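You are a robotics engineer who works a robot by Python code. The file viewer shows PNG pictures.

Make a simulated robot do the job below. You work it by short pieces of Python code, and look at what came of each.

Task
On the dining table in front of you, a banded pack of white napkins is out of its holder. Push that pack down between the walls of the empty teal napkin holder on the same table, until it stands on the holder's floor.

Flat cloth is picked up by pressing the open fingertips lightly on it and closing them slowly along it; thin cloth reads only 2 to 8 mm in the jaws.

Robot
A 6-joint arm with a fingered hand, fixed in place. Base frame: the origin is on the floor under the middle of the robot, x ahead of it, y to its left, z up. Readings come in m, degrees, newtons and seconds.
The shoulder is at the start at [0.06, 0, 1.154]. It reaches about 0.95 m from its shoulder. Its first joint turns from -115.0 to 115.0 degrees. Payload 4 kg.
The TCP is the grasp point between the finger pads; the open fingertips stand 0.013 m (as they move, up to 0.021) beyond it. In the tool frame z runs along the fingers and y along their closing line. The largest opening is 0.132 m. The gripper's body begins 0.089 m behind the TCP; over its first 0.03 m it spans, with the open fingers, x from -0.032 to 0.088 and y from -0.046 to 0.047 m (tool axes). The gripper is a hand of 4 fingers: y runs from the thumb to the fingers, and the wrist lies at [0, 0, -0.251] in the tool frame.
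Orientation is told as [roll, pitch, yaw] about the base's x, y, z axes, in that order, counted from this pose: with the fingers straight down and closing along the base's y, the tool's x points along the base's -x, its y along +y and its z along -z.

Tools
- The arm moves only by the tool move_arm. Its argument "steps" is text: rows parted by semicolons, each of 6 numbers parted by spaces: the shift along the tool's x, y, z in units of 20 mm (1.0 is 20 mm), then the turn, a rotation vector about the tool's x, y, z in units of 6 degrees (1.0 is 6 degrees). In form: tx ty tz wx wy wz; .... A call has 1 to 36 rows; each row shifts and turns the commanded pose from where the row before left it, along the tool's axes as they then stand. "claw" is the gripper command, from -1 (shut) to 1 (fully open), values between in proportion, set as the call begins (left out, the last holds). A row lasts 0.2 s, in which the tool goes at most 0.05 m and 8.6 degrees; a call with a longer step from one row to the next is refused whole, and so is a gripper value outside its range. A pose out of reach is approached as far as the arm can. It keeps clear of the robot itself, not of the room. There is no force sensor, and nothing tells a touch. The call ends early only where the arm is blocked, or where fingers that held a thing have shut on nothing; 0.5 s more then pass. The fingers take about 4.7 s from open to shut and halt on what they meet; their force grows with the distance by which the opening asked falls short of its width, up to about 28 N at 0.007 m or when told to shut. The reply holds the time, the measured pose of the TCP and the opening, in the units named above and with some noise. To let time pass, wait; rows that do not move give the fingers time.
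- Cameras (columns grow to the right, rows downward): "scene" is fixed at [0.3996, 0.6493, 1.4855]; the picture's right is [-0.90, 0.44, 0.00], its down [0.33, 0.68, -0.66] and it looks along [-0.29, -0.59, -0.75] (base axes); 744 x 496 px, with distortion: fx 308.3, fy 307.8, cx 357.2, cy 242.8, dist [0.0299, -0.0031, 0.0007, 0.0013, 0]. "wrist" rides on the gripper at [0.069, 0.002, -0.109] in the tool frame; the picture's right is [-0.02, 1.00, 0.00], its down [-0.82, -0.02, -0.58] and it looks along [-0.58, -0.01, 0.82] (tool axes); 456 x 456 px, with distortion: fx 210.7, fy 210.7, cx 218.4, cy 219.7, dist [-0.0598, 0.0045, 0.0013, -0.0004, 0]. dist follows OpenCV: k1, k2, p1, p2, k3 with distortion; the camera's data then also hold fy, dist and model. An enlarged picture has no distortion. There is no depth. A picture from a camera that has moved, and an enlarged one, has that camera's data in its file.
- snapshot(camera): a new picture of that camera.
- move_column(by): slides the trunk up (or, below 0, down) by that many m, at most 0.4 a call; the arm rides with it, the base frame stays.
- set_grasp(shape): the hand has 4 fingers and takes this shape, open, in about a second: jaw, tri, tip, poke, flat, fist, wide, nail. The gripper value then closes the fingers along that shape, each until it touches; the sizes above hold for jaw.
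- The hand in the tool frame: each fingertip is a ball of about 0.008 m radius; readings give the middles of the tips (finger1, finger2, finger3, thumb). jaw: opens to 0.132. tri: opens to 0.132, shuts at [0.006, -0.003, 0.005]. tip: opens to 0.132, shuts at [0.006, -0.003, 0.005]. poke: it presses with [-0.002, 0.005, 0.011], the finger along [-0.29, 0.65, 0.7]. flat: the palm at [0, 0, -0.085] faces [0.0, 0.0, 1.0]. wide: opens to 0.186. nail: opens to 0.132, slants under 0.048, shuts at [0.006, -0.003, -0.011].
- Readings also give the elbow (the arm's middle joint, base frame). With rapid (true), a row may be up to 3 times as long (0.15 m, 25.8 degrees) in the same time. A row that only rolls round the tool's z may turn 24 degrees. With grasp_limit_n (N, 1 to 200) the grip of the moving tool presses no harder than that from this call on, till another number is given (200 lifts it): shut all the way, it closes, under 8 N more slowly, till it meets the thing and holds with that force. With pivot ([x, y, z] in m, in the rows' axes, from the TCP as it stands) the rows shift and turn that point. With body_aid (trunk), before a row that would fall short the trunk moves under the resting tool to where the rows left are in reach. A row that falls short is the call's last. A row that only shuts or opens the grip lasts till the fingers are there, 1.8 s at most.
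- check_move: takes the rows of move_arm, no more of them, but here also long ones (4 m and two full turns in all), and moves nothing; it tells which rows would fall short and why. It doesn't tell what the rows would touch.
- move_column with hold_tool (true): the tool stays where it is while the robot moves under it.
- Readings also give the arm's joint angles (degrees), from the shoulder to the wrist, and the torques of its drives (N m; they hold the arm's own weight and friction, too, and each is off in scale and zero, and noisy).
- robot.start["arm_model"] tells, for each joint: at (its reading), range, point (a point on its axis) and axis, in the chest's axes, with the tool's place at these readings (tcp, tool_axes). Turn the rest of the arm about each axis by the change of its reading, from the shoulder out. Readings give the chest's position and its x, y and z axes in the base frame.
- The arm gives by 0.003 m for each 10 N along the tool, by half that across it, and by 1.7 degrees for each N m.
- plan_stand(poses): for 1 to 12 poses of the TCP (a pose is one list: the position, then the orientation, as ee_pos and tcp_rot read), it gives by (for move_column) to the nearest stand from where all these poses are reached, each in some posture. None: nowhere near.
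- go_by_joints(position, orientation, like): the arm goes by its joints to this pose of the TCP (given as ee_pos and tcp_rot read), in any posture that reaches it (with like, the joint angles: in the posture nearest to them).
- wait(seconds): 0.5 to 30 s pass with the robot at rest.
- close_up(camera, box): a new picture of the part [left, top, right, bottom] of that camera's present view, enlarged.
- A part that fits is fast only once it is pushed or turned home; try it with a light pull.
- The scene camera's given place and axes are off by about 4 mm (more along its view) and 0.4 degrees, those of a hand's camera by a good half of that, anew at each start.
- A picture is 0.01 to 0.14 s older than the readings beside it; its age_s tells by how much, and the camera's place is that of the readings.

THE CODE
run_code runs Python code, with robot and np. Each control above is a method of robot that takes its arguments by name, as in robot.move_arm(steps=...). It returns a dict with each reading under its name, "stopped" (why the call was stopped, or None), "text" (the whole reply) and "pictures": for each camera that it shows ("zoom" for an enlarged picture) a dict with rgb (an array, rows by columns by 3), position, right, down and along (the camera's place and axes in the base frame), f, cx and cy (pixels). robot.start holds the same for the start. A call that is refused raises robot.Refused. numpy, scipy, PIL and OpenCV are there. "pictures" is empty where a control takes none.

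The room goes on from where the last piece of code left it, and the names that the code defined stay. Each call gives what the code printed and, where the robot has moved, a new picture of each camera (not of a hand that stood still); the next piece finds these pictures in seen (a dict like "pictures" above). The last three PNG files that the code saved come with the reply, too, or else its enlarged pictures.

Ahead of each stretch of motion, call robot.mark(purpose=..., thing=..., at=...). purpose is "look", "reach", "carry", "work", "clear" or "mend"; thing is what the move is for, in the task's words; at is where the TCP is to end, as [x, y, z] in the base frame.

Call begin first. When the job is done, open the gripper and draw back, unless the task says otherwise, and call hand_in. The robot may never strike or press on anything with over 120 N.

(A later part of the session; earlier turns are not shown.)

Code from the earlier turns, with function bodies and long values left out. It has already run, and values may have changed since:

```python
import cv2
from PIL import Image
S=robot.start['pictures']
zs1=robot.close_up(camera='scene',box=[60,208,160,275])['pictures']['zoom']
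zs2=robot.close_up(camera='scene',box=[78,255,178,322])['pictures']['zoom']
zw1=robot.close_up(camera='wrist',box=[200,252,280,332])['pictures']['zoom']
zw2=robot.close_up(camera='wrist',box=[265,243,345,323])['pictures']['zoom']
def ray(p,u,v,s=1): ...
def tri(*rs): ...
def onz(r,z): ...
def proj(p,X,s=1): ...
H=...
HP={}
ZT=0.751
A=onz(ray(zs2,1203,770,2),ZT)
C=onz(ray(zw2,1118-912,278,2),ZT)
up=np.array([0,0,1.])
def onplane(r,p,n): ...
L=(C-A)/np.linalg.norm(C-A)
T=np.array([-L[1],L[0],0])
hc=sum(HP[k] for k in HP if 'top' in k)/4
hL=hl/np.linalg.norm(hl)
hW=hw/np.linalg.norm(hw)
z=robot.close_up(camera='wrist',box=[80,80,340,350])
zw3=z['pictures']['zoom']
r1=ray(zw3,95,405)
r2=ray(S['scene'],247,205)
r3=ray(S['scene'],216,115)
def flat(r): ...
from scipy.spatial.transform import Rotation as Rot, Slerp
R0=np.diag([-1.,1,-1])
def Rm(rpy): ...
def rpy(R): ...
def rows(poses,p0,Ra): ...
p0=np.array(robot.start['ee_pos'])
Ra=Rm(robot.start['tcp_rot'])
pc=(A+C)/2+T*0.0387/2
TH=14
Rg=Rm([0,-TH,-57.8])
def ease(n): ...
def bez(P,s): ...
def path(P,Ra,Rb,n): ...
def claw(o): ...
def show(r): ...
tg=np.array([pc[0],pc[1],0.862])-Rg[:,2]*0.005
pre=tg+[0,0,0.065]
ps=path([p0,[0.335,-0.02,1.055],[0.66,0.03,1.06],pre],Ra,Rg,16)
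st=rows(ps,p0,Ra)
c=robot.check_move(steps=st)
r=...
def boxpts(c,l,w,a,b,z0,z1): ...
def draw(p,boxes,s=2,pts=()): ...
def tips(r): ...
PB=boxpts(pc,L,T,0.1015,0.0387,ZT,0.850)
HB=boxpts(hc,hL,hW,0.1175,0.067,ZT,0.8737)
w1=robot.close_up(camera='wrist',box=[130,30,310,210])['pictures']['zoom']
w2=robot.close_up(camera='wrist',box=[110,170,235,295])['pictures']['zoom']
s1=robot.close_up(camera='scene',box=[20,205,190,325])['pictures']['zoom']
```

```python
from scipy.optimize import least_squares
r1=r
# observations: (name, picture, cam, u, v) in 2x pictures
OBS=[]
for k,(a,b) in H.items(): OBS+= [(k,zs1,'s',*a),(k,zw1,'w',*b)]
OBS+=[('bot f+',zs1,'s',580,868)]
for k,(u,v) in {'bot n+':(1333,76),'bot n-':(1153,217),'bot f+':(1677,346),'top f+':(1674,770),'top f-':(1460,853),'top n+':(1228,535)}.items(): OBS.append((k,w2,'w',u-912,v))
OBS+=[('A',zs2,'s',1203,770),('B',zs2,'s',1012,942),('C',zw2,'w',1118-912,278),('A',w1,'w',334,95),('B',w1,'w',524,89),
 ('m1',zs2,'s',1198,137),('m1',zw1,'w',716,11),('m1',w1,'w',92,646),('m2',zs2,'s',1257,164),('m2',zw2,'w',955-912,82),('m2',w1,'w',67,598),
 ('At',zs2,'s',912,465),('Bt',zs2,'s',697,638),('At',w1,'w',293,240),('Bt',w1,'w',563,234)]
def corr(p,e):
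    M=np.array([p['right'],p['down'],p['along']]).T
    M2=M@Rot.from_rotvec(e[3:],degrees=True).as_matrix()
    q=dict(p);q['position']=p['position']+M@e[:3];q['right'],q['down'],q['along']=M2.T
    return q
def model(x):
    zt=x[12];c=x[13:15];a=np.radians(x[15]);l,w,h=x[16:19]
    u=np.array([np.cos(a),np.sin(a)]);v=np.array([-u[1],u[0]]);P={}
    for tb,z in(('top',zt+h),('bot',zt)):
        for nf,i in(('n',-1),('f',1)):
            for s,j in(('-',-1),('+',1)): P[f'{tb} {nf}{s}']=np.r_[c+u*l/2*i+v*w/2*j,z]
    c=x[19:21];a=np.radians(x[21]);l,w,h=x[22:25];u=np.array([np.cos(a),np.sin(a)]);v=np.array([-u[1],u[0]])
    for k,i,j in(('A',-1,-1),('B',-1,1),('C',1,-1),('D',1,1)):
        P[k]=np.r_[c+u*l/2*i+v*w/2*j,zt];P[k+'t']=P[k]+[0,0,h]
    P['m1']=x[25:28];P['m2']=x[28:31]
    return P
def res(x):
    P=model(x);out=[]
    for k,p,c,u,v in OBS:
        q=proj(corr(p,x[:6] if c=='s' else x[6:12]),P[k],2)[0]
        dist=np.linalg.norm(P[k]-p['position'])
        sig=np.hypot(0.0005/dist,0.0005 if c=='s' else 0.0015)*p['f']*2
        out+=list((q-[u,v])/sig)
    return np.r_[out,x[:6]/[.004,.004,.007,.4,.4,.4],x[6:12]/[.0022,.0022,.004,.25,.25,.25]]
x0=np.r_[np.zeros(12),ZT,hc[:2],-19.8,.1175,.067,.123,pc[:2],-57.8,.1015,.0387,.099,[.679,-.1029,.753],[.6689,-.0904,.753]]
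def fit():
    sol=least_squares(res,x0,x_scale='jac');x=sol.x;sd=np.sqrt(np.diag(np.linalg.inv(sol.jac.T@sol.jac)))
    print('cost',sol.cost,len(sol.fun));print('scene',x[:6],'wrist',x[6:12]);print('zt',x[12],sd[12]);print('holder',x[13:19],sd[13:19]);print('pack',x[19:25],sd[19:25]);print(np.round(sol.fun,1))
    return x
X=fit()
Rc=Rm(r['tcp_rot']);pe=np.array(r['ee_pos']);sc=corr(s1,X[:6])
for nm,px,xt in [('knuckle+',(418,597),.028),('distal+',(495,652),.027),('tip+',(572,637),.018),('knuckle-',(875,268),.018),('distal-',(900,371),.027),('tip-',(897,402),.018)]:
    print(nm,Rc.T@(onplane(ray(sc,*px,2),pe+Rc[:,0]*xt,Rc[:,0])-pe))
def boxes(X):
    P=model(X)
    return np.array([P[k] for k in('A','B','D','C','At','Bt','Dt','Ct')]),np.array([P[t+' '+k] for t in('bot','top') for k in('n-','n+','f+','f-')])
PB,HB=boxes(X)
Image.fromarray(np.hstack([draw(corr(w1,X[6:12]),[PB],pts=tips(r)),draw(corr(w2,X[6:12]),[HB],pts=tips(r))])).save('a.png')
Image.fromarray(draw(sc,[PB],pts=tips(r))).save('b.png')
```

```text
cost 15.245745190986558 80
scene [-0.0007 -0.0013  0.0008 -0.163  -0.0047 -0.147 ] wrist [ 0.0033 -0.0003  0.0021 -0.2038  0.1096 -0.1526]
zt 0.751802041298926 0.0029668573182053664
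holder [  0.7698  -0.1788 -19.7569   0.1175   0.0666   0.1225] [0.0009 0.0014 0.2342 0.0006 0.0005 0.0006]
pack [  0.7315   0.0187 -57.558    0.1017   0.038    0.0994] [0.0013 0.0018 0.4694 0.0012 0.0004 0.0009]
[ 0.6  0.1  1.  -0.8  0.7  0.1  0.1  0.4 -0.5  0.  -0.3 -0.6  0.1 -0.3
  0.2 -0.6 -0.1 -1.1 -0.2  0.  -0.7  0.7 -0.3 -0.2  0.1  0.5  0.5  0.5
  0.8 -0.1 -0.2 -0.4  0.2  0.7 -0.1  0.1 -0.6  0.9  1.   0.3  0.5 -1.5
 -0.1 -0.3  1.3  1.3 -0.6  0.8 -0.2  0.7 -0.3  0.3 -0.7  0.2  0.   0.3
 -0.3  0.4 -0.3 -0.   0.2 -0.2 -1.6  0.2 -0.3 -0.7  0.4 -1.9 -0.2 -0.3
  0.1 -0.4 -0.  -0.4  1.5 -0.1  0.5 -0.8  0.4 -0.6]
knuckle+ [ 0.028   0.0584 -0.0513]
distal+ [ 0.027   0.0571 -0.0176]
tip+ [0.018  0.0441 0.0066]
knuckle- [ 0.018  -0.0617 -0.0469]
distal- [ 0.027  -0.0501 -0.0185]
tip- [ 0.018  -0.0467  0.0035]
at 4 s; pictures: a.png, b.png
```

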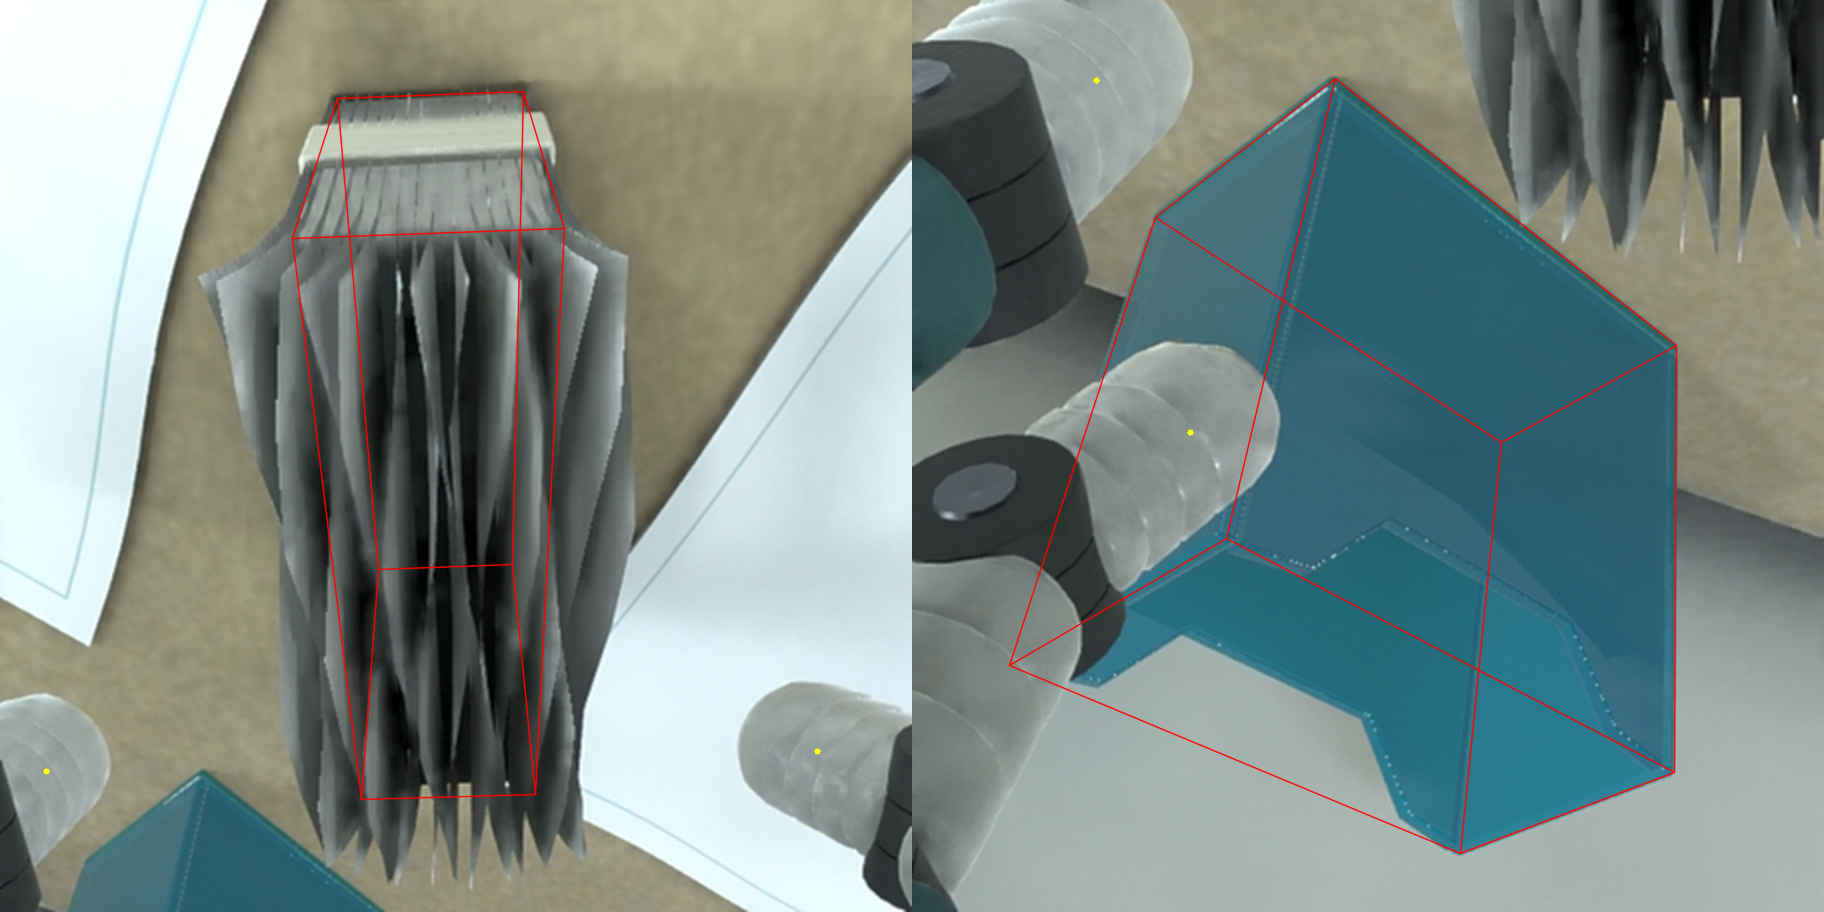

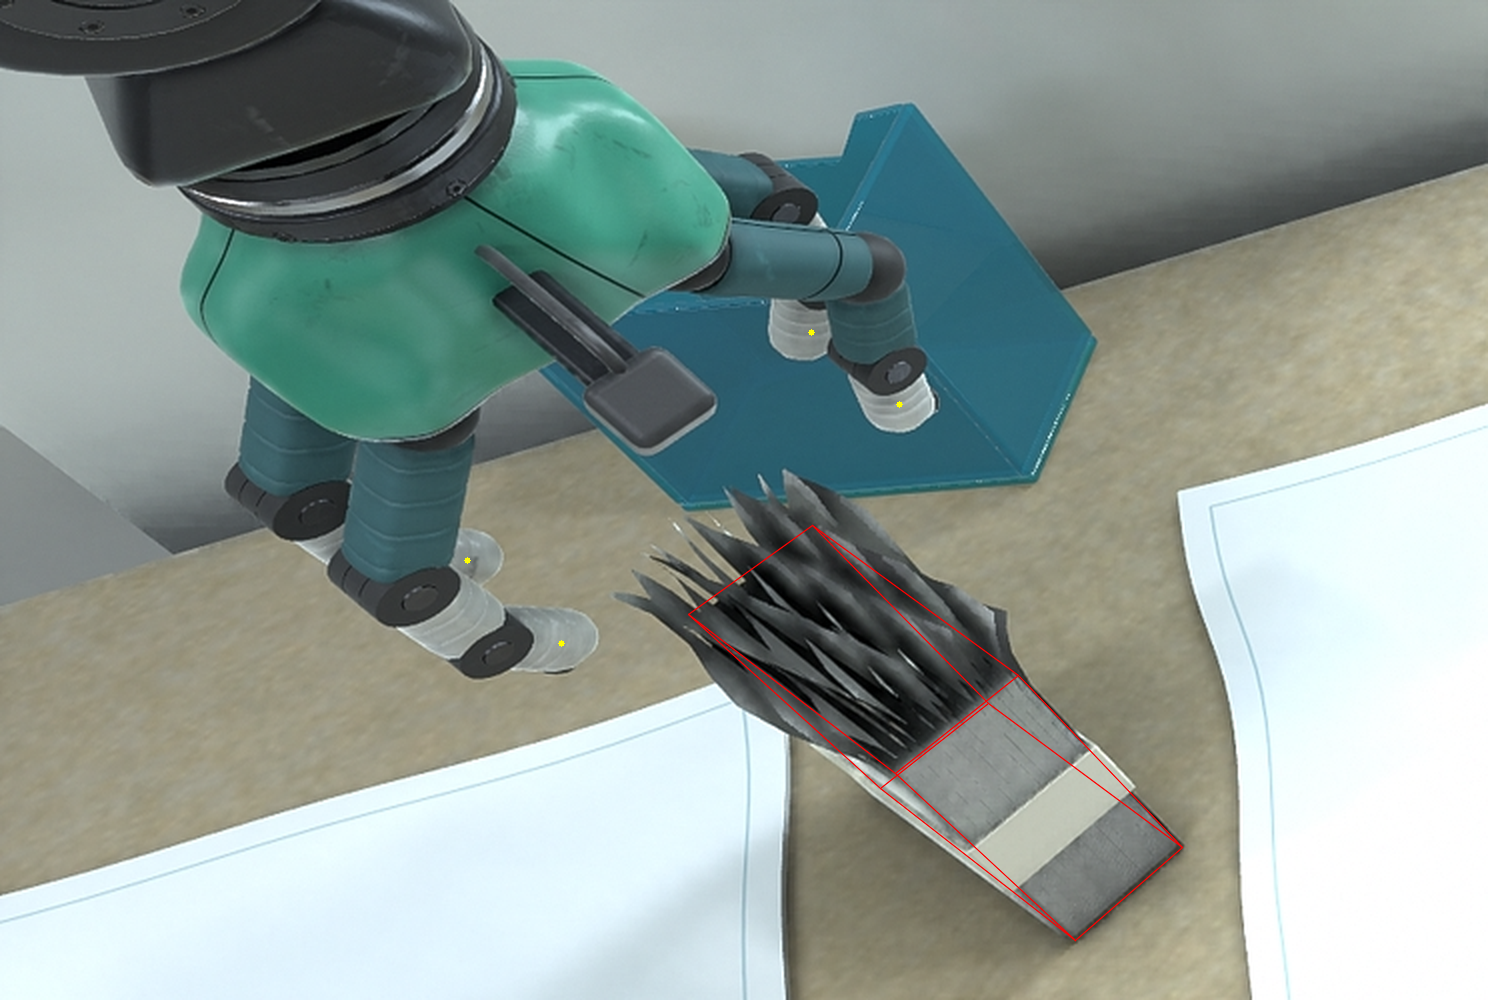

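```python
def cur(r): return np.array(r['ee_pos']),Rm(r['tcp_rot'])
Rg=Rm([0,-TH,-57.6])
tg=np.array([X[19],X[20],0.8622])-Rg[:,2]*0.005
p,R=cur(r)
ps=path([p,tg],R,Rg,5)
robot.mark(purpose='reach',thing='banded pack of white napkins',at=[float(v) for v in tg])
r=robot.move_arm(steps=rows(ps,p,R));show(r);print(tg)
if r['stopped'] is None and np.linalg.norm(np.array(r['ee_pos'])-tg)<0.003:
    r=robot.move_arm(steps='0 0 0 0 0 0; 0 0 0 0 0 0',claw=claw(0.028),grasp_limit_n=15);show(r)
print(tips(r))
```

```text
{'stopped': None, 'clock': 5.1, 'ee_pos': [0.7302, 0.0191, 0.8672], 'tcp_rot': [-0.3, -14.1, -57.4], 'opening': 0.0769, 'fingertips': [[0.0187, 0.0466, 0.005], [-0.0179, 0.0458, 0.0045], [-0.018, -0.0472, 0.0049], [0.0181, -0.0468, 0.0046]], 'joint angles': [-6.4, 69.2, 0.0, 57.0, -17.2, 48.9, -15.4], 'joint torques': [-0.01, -23.04, -0.11, -6.12, -0.15, -0.07, -0.08]}
[0.7308 0.0197 0.8671]
{'stopped': None, 'clock': 6.5, 'ee_pos': [0.7302, 0.0189, 0.8672], 'tcp_rot': [-0.3, -14.1, -57.4], 'opening': 0.0389, 'fingertips': [[0.0184, 0.0267, 0.005], [-0.0184, 0.0266, 0.0052], [-0.0187, -0.0258, 0.0039], [0.0179, -0.0267, 0.0054]], 'joint angles': [-6.4, 69.2, 0.0, 57.1, -17.2, 48.9, -15.4], 'joint torques': [-0.5, -23.07, -0.04, -5.89, -0.24, -0.03, -0.02]}
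[[ 0.7437  0.0473  0.8577]
 [ 0.7629  0.0171  0.8665]
 [ 0.7187 -0.0111  0.8681]
 [ 0.699   0.018   0.8577]]
at 7 s; pictures: scene, wrist
```

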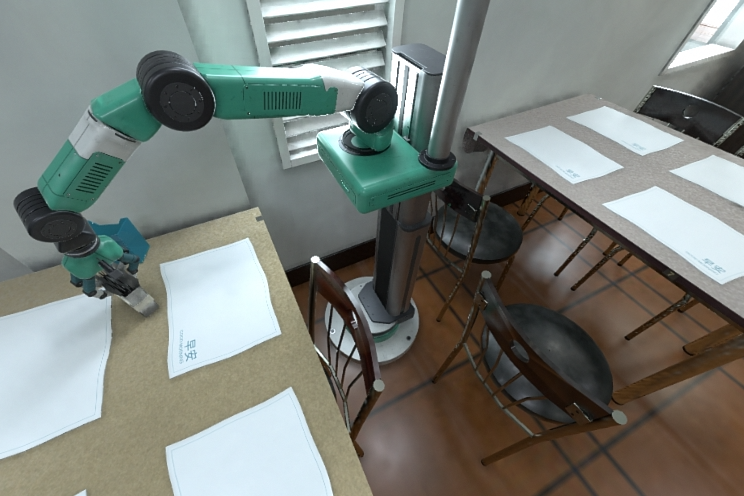

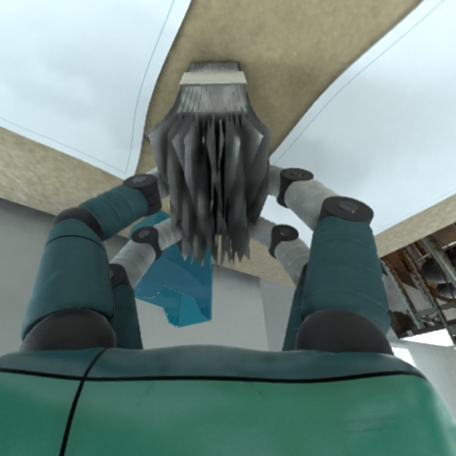

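```python
rg=r
pg,Rgm=cur(rg)
PBt=(PB-pg)@Rgm   # pack in tool frame
w3=robot.close_up(camera='wrist',box=[100,45,330,275])['pictures']['zoom']
s3=robot.close_up(camera='scene',box=[40,225,180,325])['pictures']['zoom']
Image.fromarray(draw(corr(w3,X[6:12]),[PB],pts=tips(r))).save('a.png')
Image.fromarray(draw(corr(s3,X[:6]),[PB],pts=tips(r))).save('b.png')
Rh=Rot.from_euler('z',X[15]-X[21],degrees=True).as_matrix()@Rgm
bc=PBt[:4].mean(0)
rim=X[12]+X[18]
over=np.array([X[13],X[14],rim+0.018])-Rh@bc
ps=path([pg,pg+[0,0,0.17],[pg[0]+0.005,pg[1]-0.03,1.035],over+[-0.004,0.03,0.015],over],Rgm,Rh,14)
for p,R in ps:
    b=p+PBt[:4]@R.T;print(p,'bottom over rim %.3f'%(b[:,2].min()-rim),'ymin %.3f'%b[:,1].min())
st=rows(ps,pg,Rgm);print(robot.check_move(steps=st)['text'],rpy(Rh))
```

```text
[0.7302 0.0188 0.8807] bottom over rim -0.109 ymin -0.034
[0.7303 0.0184 0.898 ] bottom over rim -0.092 ymin -0.034
[0.7305 0.0173 0.919 ] bottom over rim -0.071 ymin -0.034
[0.731  0.0148 0.943 ] bottom over rim -0.047 ymin -0.036
[0.732 0.009 0.969] bottom over rim -0.021 ymin -0.040
[ 0.7344 -0.0033  0.9943] bottom over rim 0.005 ymin -0.051
[ 0.7387 -0.0251  1.0129] bottom over rim 0.023 ymin -0.072
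[ 0.7442 -0.0525  1.0213] bottom over rim 0.032 ymin -0.097
[ 0.7498 -0.0803  1.0233] bottom over rim 0.034 ymin -0.123
[ 0.755  -0.1064  1.0221] bottom over rim 0.032 ymin -0.147
[ 0.7597 -0.1299  1.0194] bottom over rim 0.030 ymin -0.169
[ 0.7636 -0.1503  1.016 ] bottom over rim 0.026 ymin -0.187
[ 0.7666 -0.1669  1.0121] bottom over rim 0.022 ymin -0.203
[ 0.7686 -0.1794  1.0077] bottom over rim 0.018 ymin -0.214
every row is in reach
fingertips at the last pose, as now bent (base frame): [[0.763, -0.149, 0.998], [0.795, -0.161, 1.007], [0.778, -0.21, 1.008], [0.745, -0.199, 0.998]] [ -0.3   -14.1   -19.599]
at 7 s; pictures: scene, wrist, a.png, b.png
```

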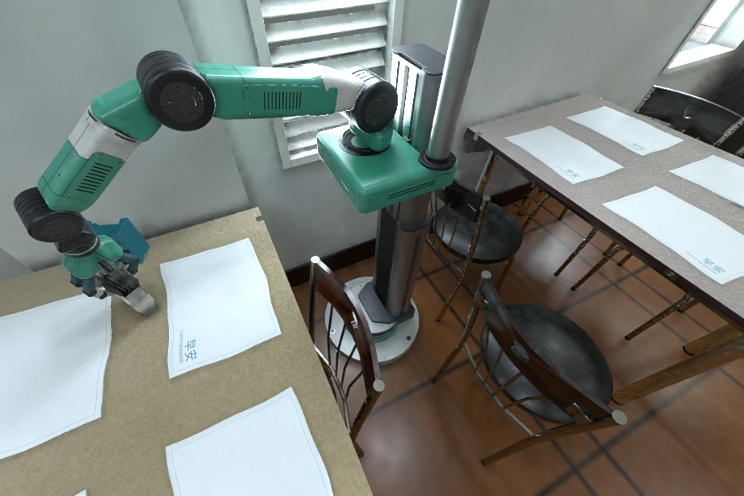

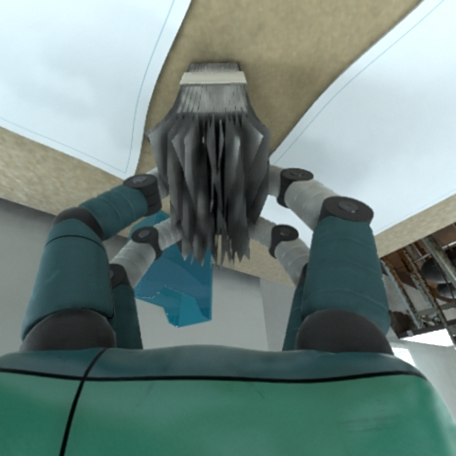

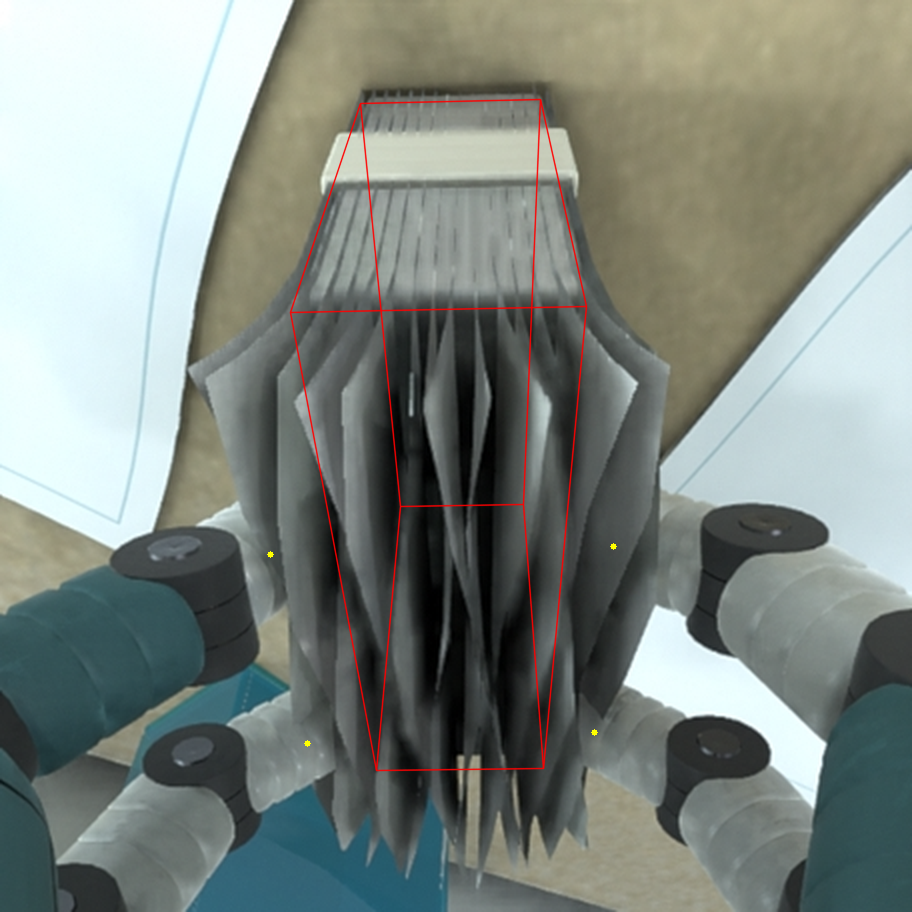

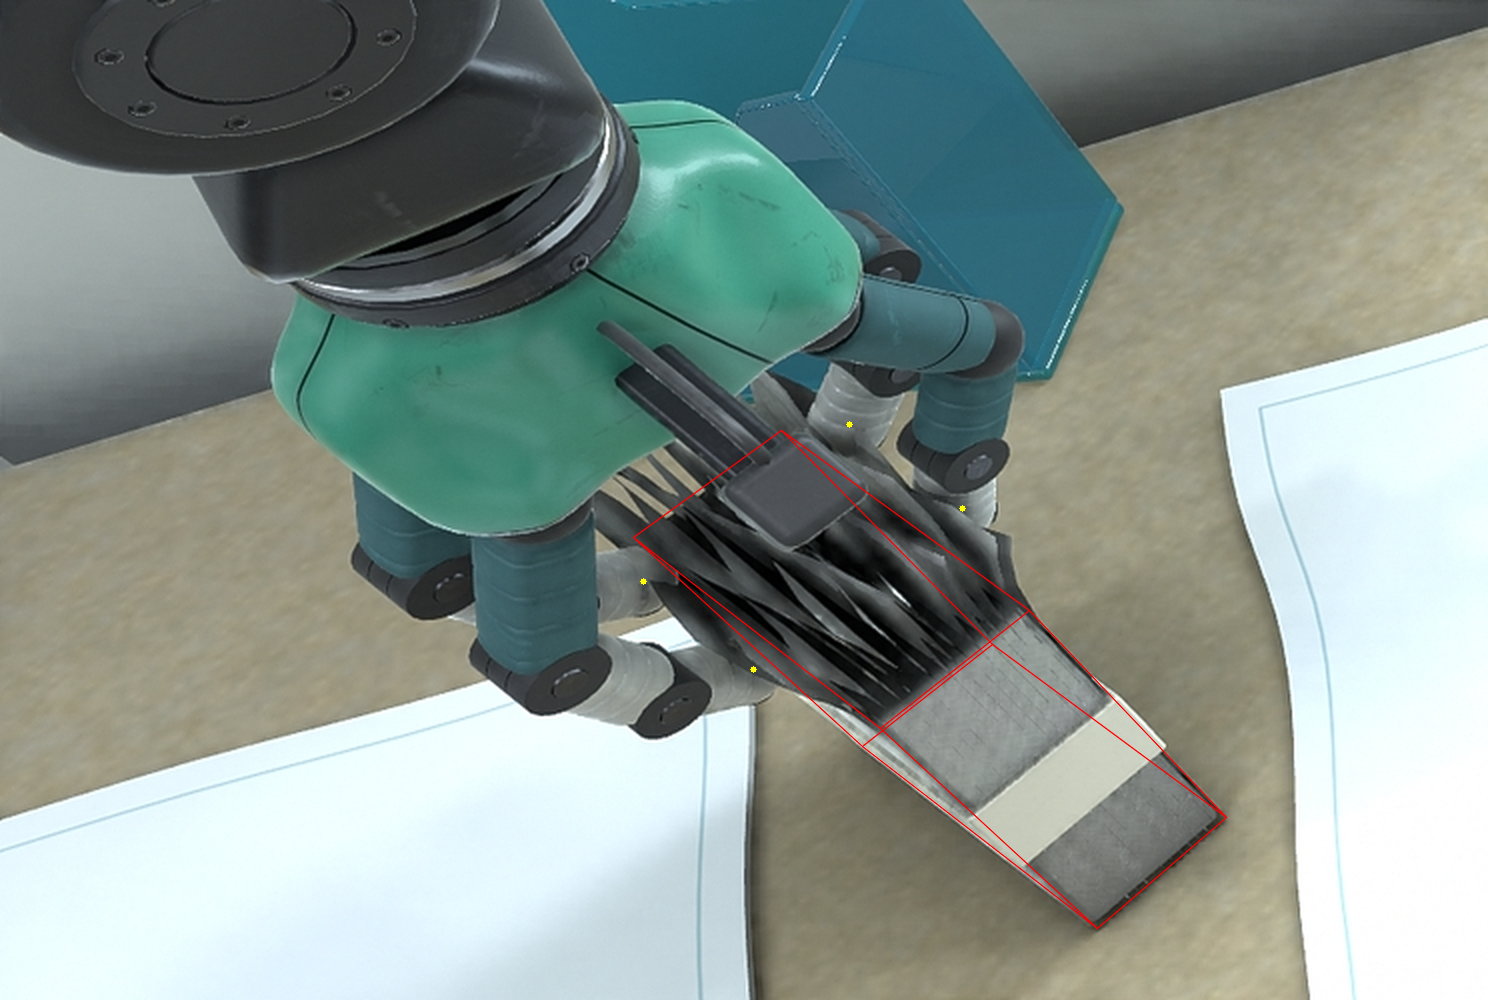

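```python
seat=np.array([X[13],X[14],X[12]+0.0043])-Rh@bc
robot.mark(purpose='carry',thing='banded pack of white napkins',at=[float(v) for v in over])
r=robot.move_arm(steps=st);show(r);print(over)
p,R=cur(r)
PBn=p+PBt@R.T
w4=robot.close_up(camera='wrist',box=[100,45,330,275])['pictures']['zoom']
s4=robot.close_up(camera='scene',box=[10,150,190,275])['pictures']['zoom']
Image.fromarray(np.hstack([draw(corr(w4,X[6:12]),[PBn,HB],pts=tips(r)),draw(w4,[])])).save('a.png')
Image.fromarray(draw(corr(s4,X[:6]),[PBn,HB],pts=tips(r))).save('b.png')
```

```text
{'stopped': None, 'clock': 9.8, 'ee_pos': [0.7706, -0.1794, 1.0134], 'tcp_rot': [-0.2, -14.4, -19.6], 'opening': 0.0284, 'fingertips': [[0.0181, 0.0209, 0.0027], [-0.0187, 0.0068, -0.0004], [-0.0175, -0.0071, 0.0004], [0.0181, -0.021, 0.0041]], 'joint angles': [13.6, 65.5, 0.0, 36.5, -1.8, 63.8, -83.4], 'joint torques': [0.58, -17.34, 0.22, -2.79, -0.45, 0.61, -0.07]}
[ 0.7686 -0.1794  1.0077]
at 10 s; pictures: scene, wrist, a.png, b.png
```

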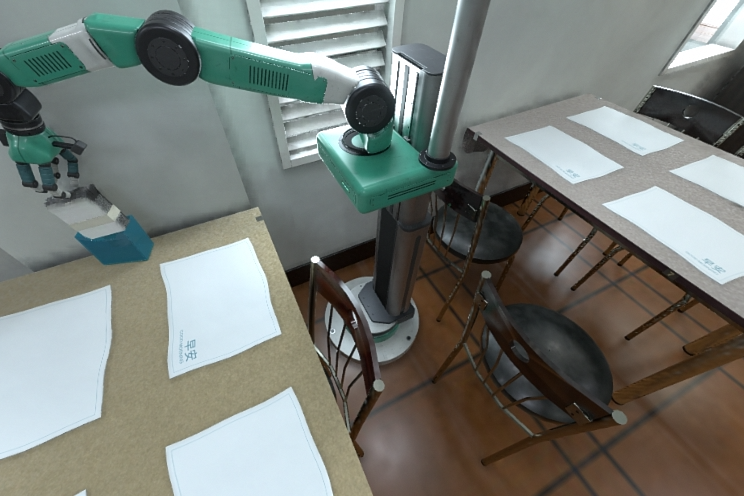

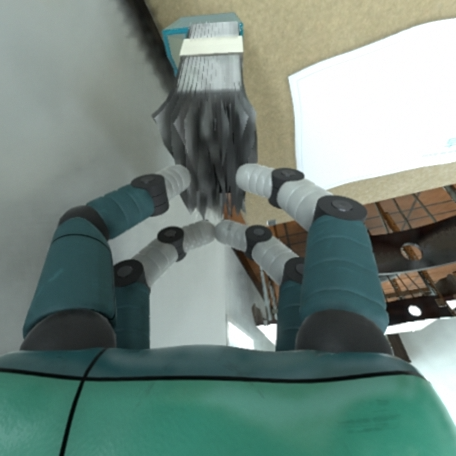

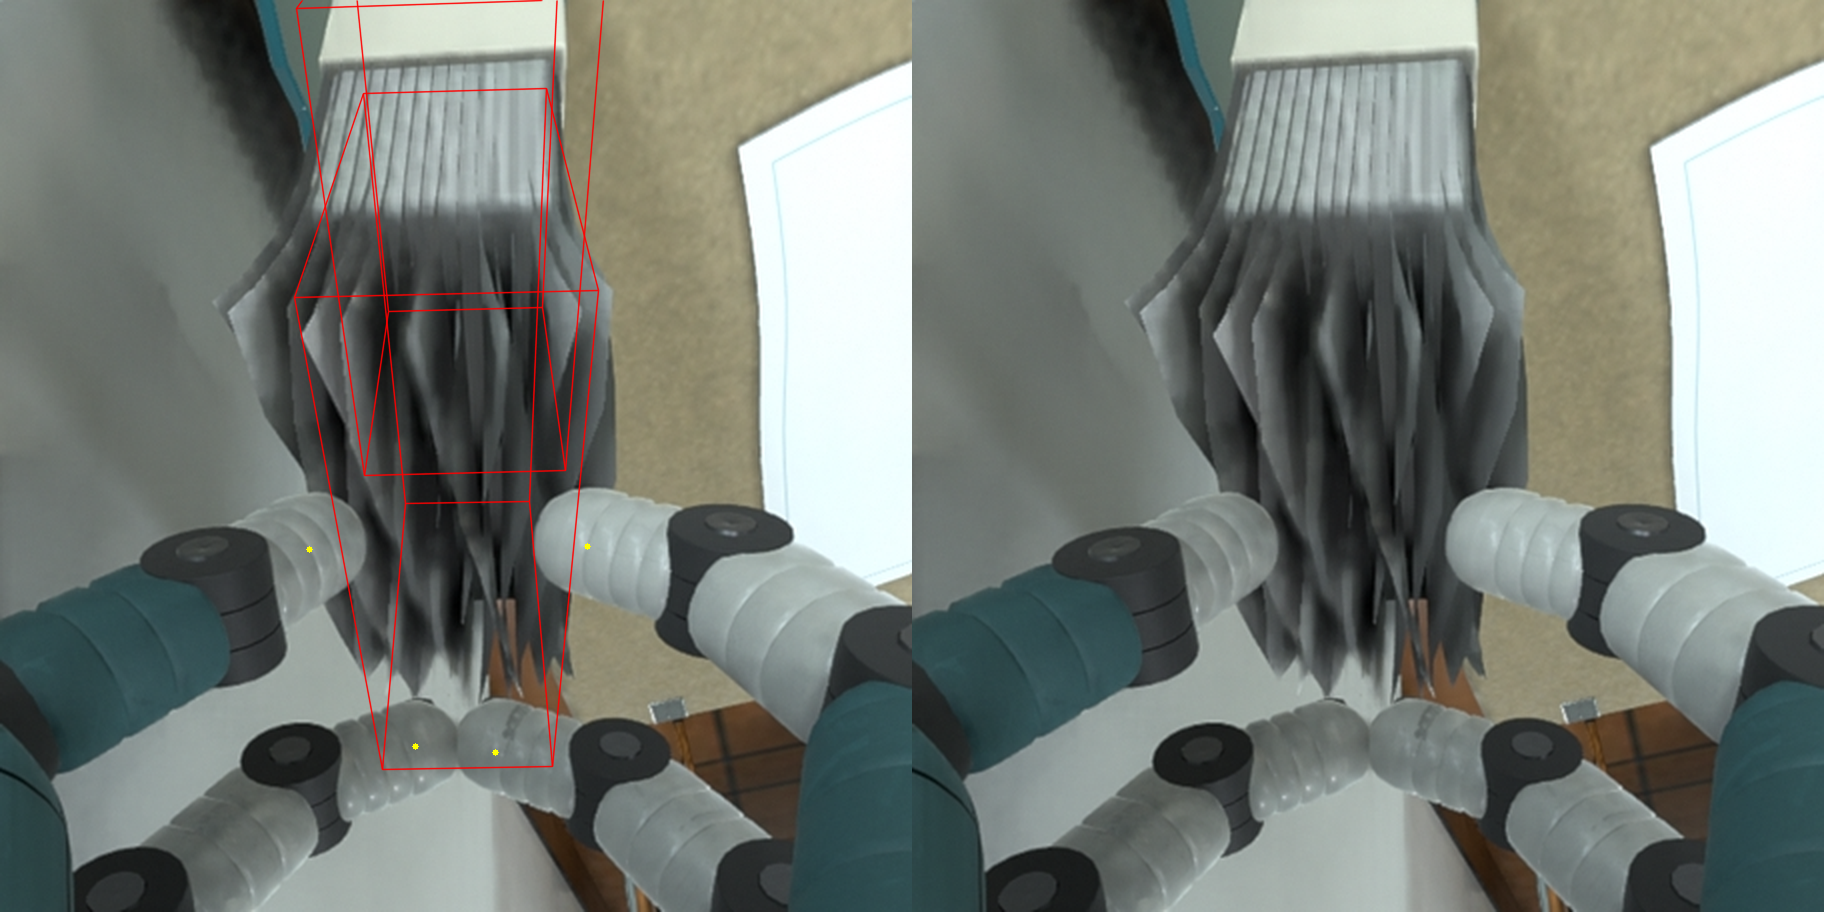

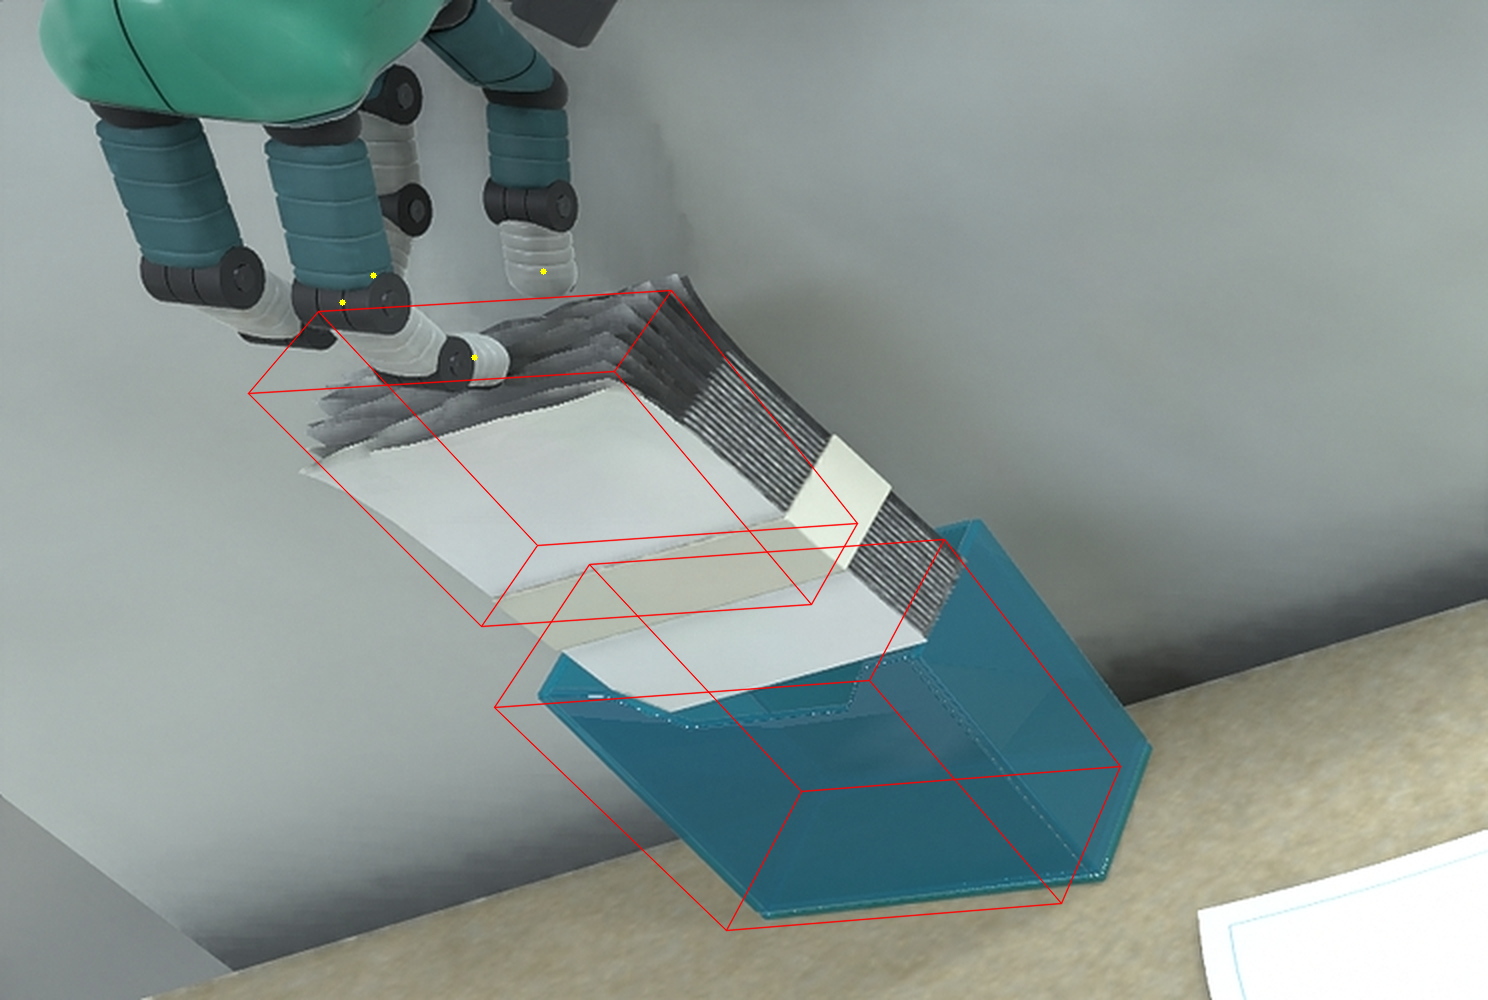

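```python
import time
time.sleep(1.5)
q=robot.close_up(camera='scene',box=[40,170,170,275]);s5=q['pictures']['zoom'];print(q['text'])
w5=robot.close_up(camera='wrist',box=[90,0,330,240])['pictures']['zoom']
w6=robot.close_up(camera='wrist',box=[145,0,265,120])['pictures']['zoom']
Image.fromarray(np.hstack([draw(w5,[]),draw(w6,[])])).save('a.png')
Image.fromarray(draw(s5,[])).save('b.png')
```

```text
4.80 times; it has an f, cx and cy of its own
at 10 s; pictures: a.png, b.png
```

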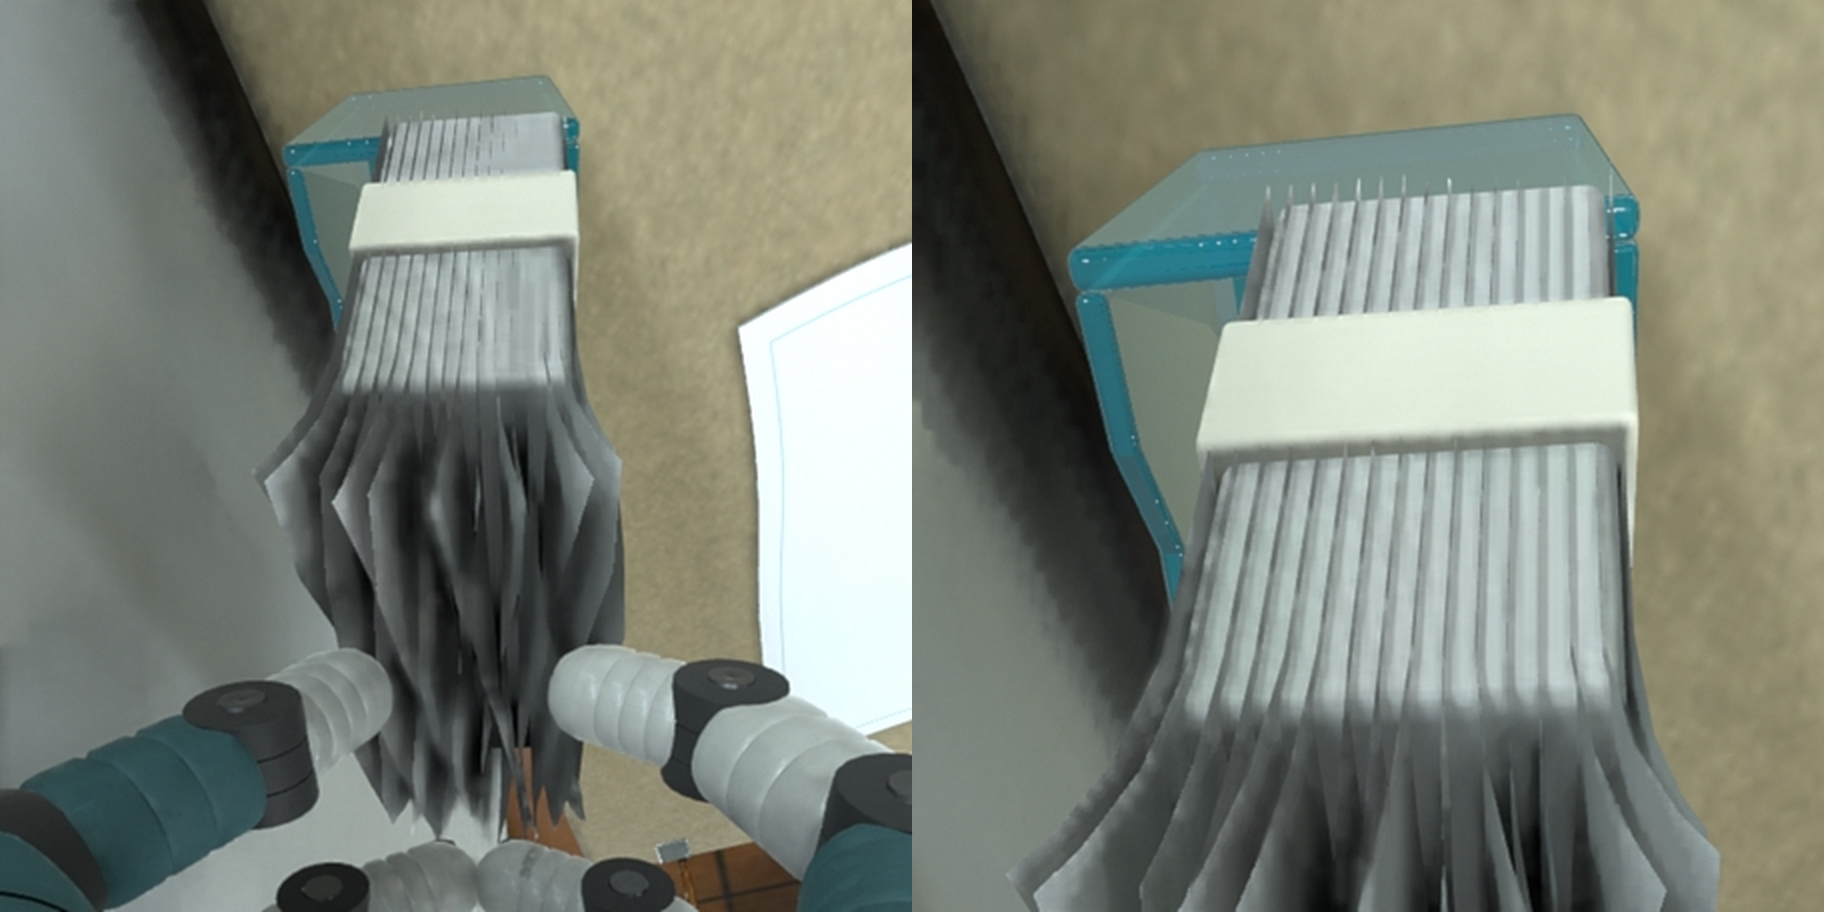

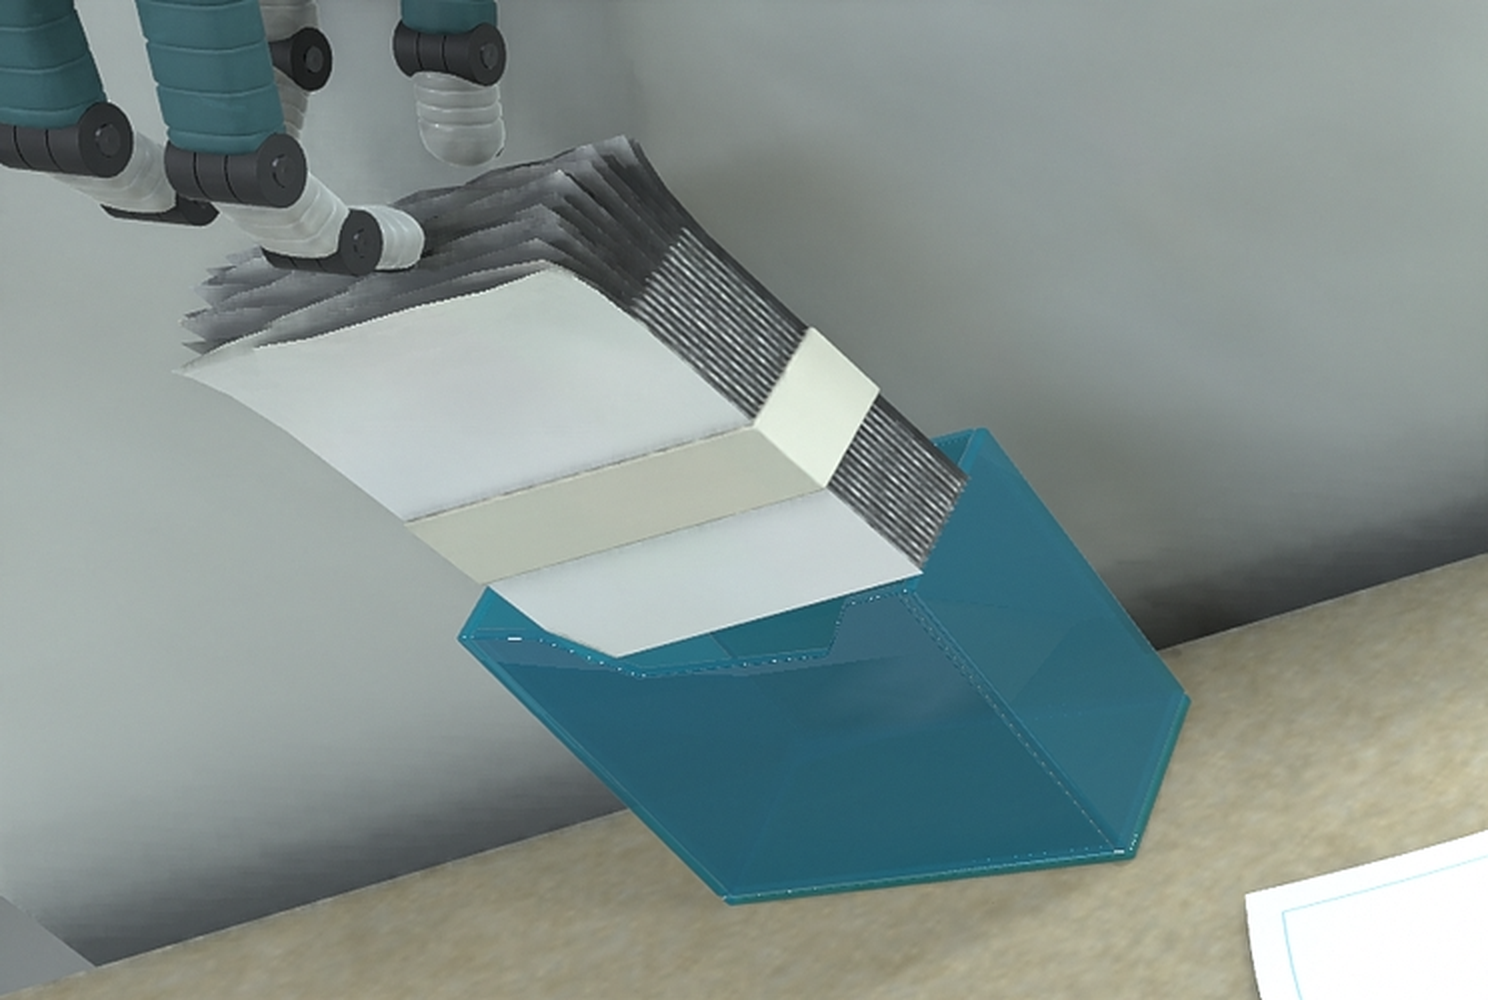

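```python
ES,EW=X[:6],X[6:12];ZT=X[12]
HLn,HWd,HHt=X[16:19]
def hmodel(h):
    x=X.copy();x[13:16]=h[:3];return model(x)
def fit_holder(obs,h0):
    def f(h):
        P=hmodel(h);return np.concatenate([(proj(corr(p,e),P[k],2)[0]-[u,v])/(2*p['f'])*np.linalg.norm(P[k]-p['position'])*1000 for k,p,e,u,v in obs])
    s=least_squares(f,h0,x_scale='jac');print('holder',s.x,'res mm',np.round(s.fun,1));return s.x
def pmodel(l=0.1017,w=0.0385):
    P={}
    for k,i,j in(('A',-1,-1),('B',-1,1),('C',1,-1),('D',1,1)):
        P[k]=np.array([l/2*i,w/2*j,0]);P[k+'t']=np.array([l/2*i,(w/2-.0005)*j,0.0994])
        P[k+'1']=np.array([(l/2+.0006)*i,(w/2+.0008)*j,0.034]);P[k+'2']=np.array([(l/2+.0006)*i,(w/2+.0008)*j,0.0587])
    return P
def fit_pack(obs,q0):
    P=pmodel()
    def f(q):
        R=Rot.from_euler('xyz',q[3:],degrees=True).as_matrix()
        return np.concatenate([(proj(corr(p,e),q[:3]+R@P[k],2)[0]-[u,v])/(2*p['f'])*np.linalg.norm(q[:3]-p['position'])*1000 for k,p,e,u,v in obs])
    s=least_squares(f,q0,x_scale='jac');print('pack',s.x,'res mm',np.round(s.fun,1));return s.x
hs=[('top n-',s5,ES,985,429),('top f+',s5,ES,458,637),('bot n-',s5,ES,1190,701),('bot n+',s5,ES,1135,859),('bot f+',s5,ES,730,905),('top n+',s5,ES,912,590)]
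hw_=[('top n-',w6,EW,1068-912,255),('top n+',w6,EW,1639-912,203),('bot n-',w6,EW,1198-912,152),('bot n+',w6,EW,1579-912,114)]
fit_holder(hs,X[13:16]);fit_holder(hw_,X[13:16]);h2=fit_holder(hs+hw_,X[13:16])
pks=[(k,s5,ES,*v) for k,v in dict(B=(923,573),A=(968,480),D=(620,657),Bt=(637,303),At=(688,230),B1=(827,487),B2=(757,427),A1=(879,391),A2=(812,327),D1=(487,584),D2=(405,522)).items()]
pkw=[(k,w6,EW,v[0]-912,v[1]) for k,v in dict(A=(1268,195),B=(1611,180),A1=(1225,323),B1=(1629,297),A2=(1197,447),B2=(1638,425),At=(1180,720),Bt=(1615,700)).items()]
q0=np.array([.76,-.18,.865,0,10,-20])
fit_pack(pks,q0);fit_pack(pkw,q0);q2=fit_pack(pks+pkw,q0)
print(tips(r))
Rp=Rot.from_euler('xyz',q2[3:],degrees=True).as_matrix()
print('tips in pack frame',(tips(r)-q2[:3])@Rp)
print('table edge',[onz(ray(corr(s5,ES),*px,2),ZT) for px in[(97,966),(620,812),(1160,652),(1487,553)]],onz(ray(corr(w6,EW),935-912,0,2),ZT))
print({k:v for k,v in hmodel(h2).items() if 'bot' in k})
print(r['text'])
```

```text
holder [  0.7576  -0.181  -17.0469] res mm [ 0.3 -0.3  0.6  0.8  0.1 -0.8 -0.8 -0.1 -0.1 -0.1 -0.2  0.6]
holder [  0.7583  -0.181  -17.2257] res mm [ 0.3  0.3  0.1  0.1 -0.5 -0.3  0.1 -0.1]
holder [  0.758   -0.1811 -17.1637] res mm [-0.2 -0.2  0.   0.7 -0.4 -0.7 -1.5  0.  -0.7 -0.2 -0.9  0.8 -0.2 -0.2
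 -0.3 -0.6 -0.9 -0.8 -0.2 -0.7]
pack [  0.7516  -0.1785   0.8582   2.0091  12.8994 -17.286 ] res mm [ 0.2 -1.6  0.9 -1.1 -7.   1.2 -2.9  3.1  0.2 -2.9  0.9  0.3 -0.2 -0.9
  1.4  0.4  0.6  0.7  2.5 -0.1  3.4  0.5]
pack [  0.7492  -0.1679   0.8639   2.3952  12.7965 -17.8184] res mm [ 0.4 -0.6 -0.5 -1.7  1.2  0.7 -1.   1.3  1.4  0.7 -1.3  0.7 -2.4 -0.7
  2.3 -0.4]
pack [  0.748   -0.1689   0.8648   1.7823  13.0059 -18.3247] res mm [-0.3  0.2  1.4 -0.  -7.7  1.7 -5.   3.7 -0.8 -2.9 -0.2  1.7 -1.6  0.3
  1.5  1.1  0.3  1.2  1.2  0.2  1.7  0.6 -1.4 -2.1 -1.8 -2.7 -0.3 -0.5
 -1.9  0.6  0.1 -0.2 -1.9  0.2 -3.  -0.9  2.4 -0.3]
[[ 0.7617 -0.1541  1.0062]
 [ 0.7899 -0.179   1.0184]
 [ 0.7843 -0.1918  1.0174]
 [ 0.748  -0.1937  1.005 ]]
tips in pack frame [[-0.0237  0.0227  0.139 ]
 [ 0.0072  0.0085  0.1591]
 [ 0.0062 -0.0054  0.1582]
 [-0.024  -0.0192  0.139 ]]
table edge [array([ 0.9948, -0.2235,  0.7518]), array([ 0.8561, -0.2226,  0.7518]), array([ 0.6995, -0.2221,  0.7518]), array([ 0.5971, -0.2228,  0.7518])] [ 0.6616 -0.2268  0.7518]
{'bot n-': array([ 0.692 , -0.1956,  0.7518]), 'bot n+': array([ 0.7116, -0.1319,  0.7518]), 'bot f-': array([ 0.8043, -0.2303,  0.7518]), 'bot f+': array([ 0.8239, -0.1666,  0.7518])}
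clock: 9.8
ee_pos: [0.7706, -0.1794, 1.0134]
tcp_rot: [-0.2, -14.4, -19.6]
opening: 0.0284
shape: jaw
fingertips: [[0.0181, 0.0209, 0.0027], [-0.0187, 0.0068, -0.0004], [-0.0175, -0.0071, 0.0004], [0.0181, -0.021, 0.0041]]
joint angles: [13.6, 65.5, 0.0, 36.5, -1.8, 63.8, -83.4]
joint torques: [0.58, -17.34, 0.22, -2.79, -0.45, 0.61, -0.07]
elbow: [0.4196, -0.0865, 1.2848]
joints allow a turn about the tool's z of: [250.0, -80.0]
trunk travel left (down, up): [-0.861, 0.129]
chest position: [-0.0008, 0.0005, 1.1544]
chest axes: [[1.0, 0.0, 0.0006], [0.0, 1.0, -0.0004], [-0.0006, 0.0004, 1.0]]
at 10 s; pictures: none, as the robot has not moved
```

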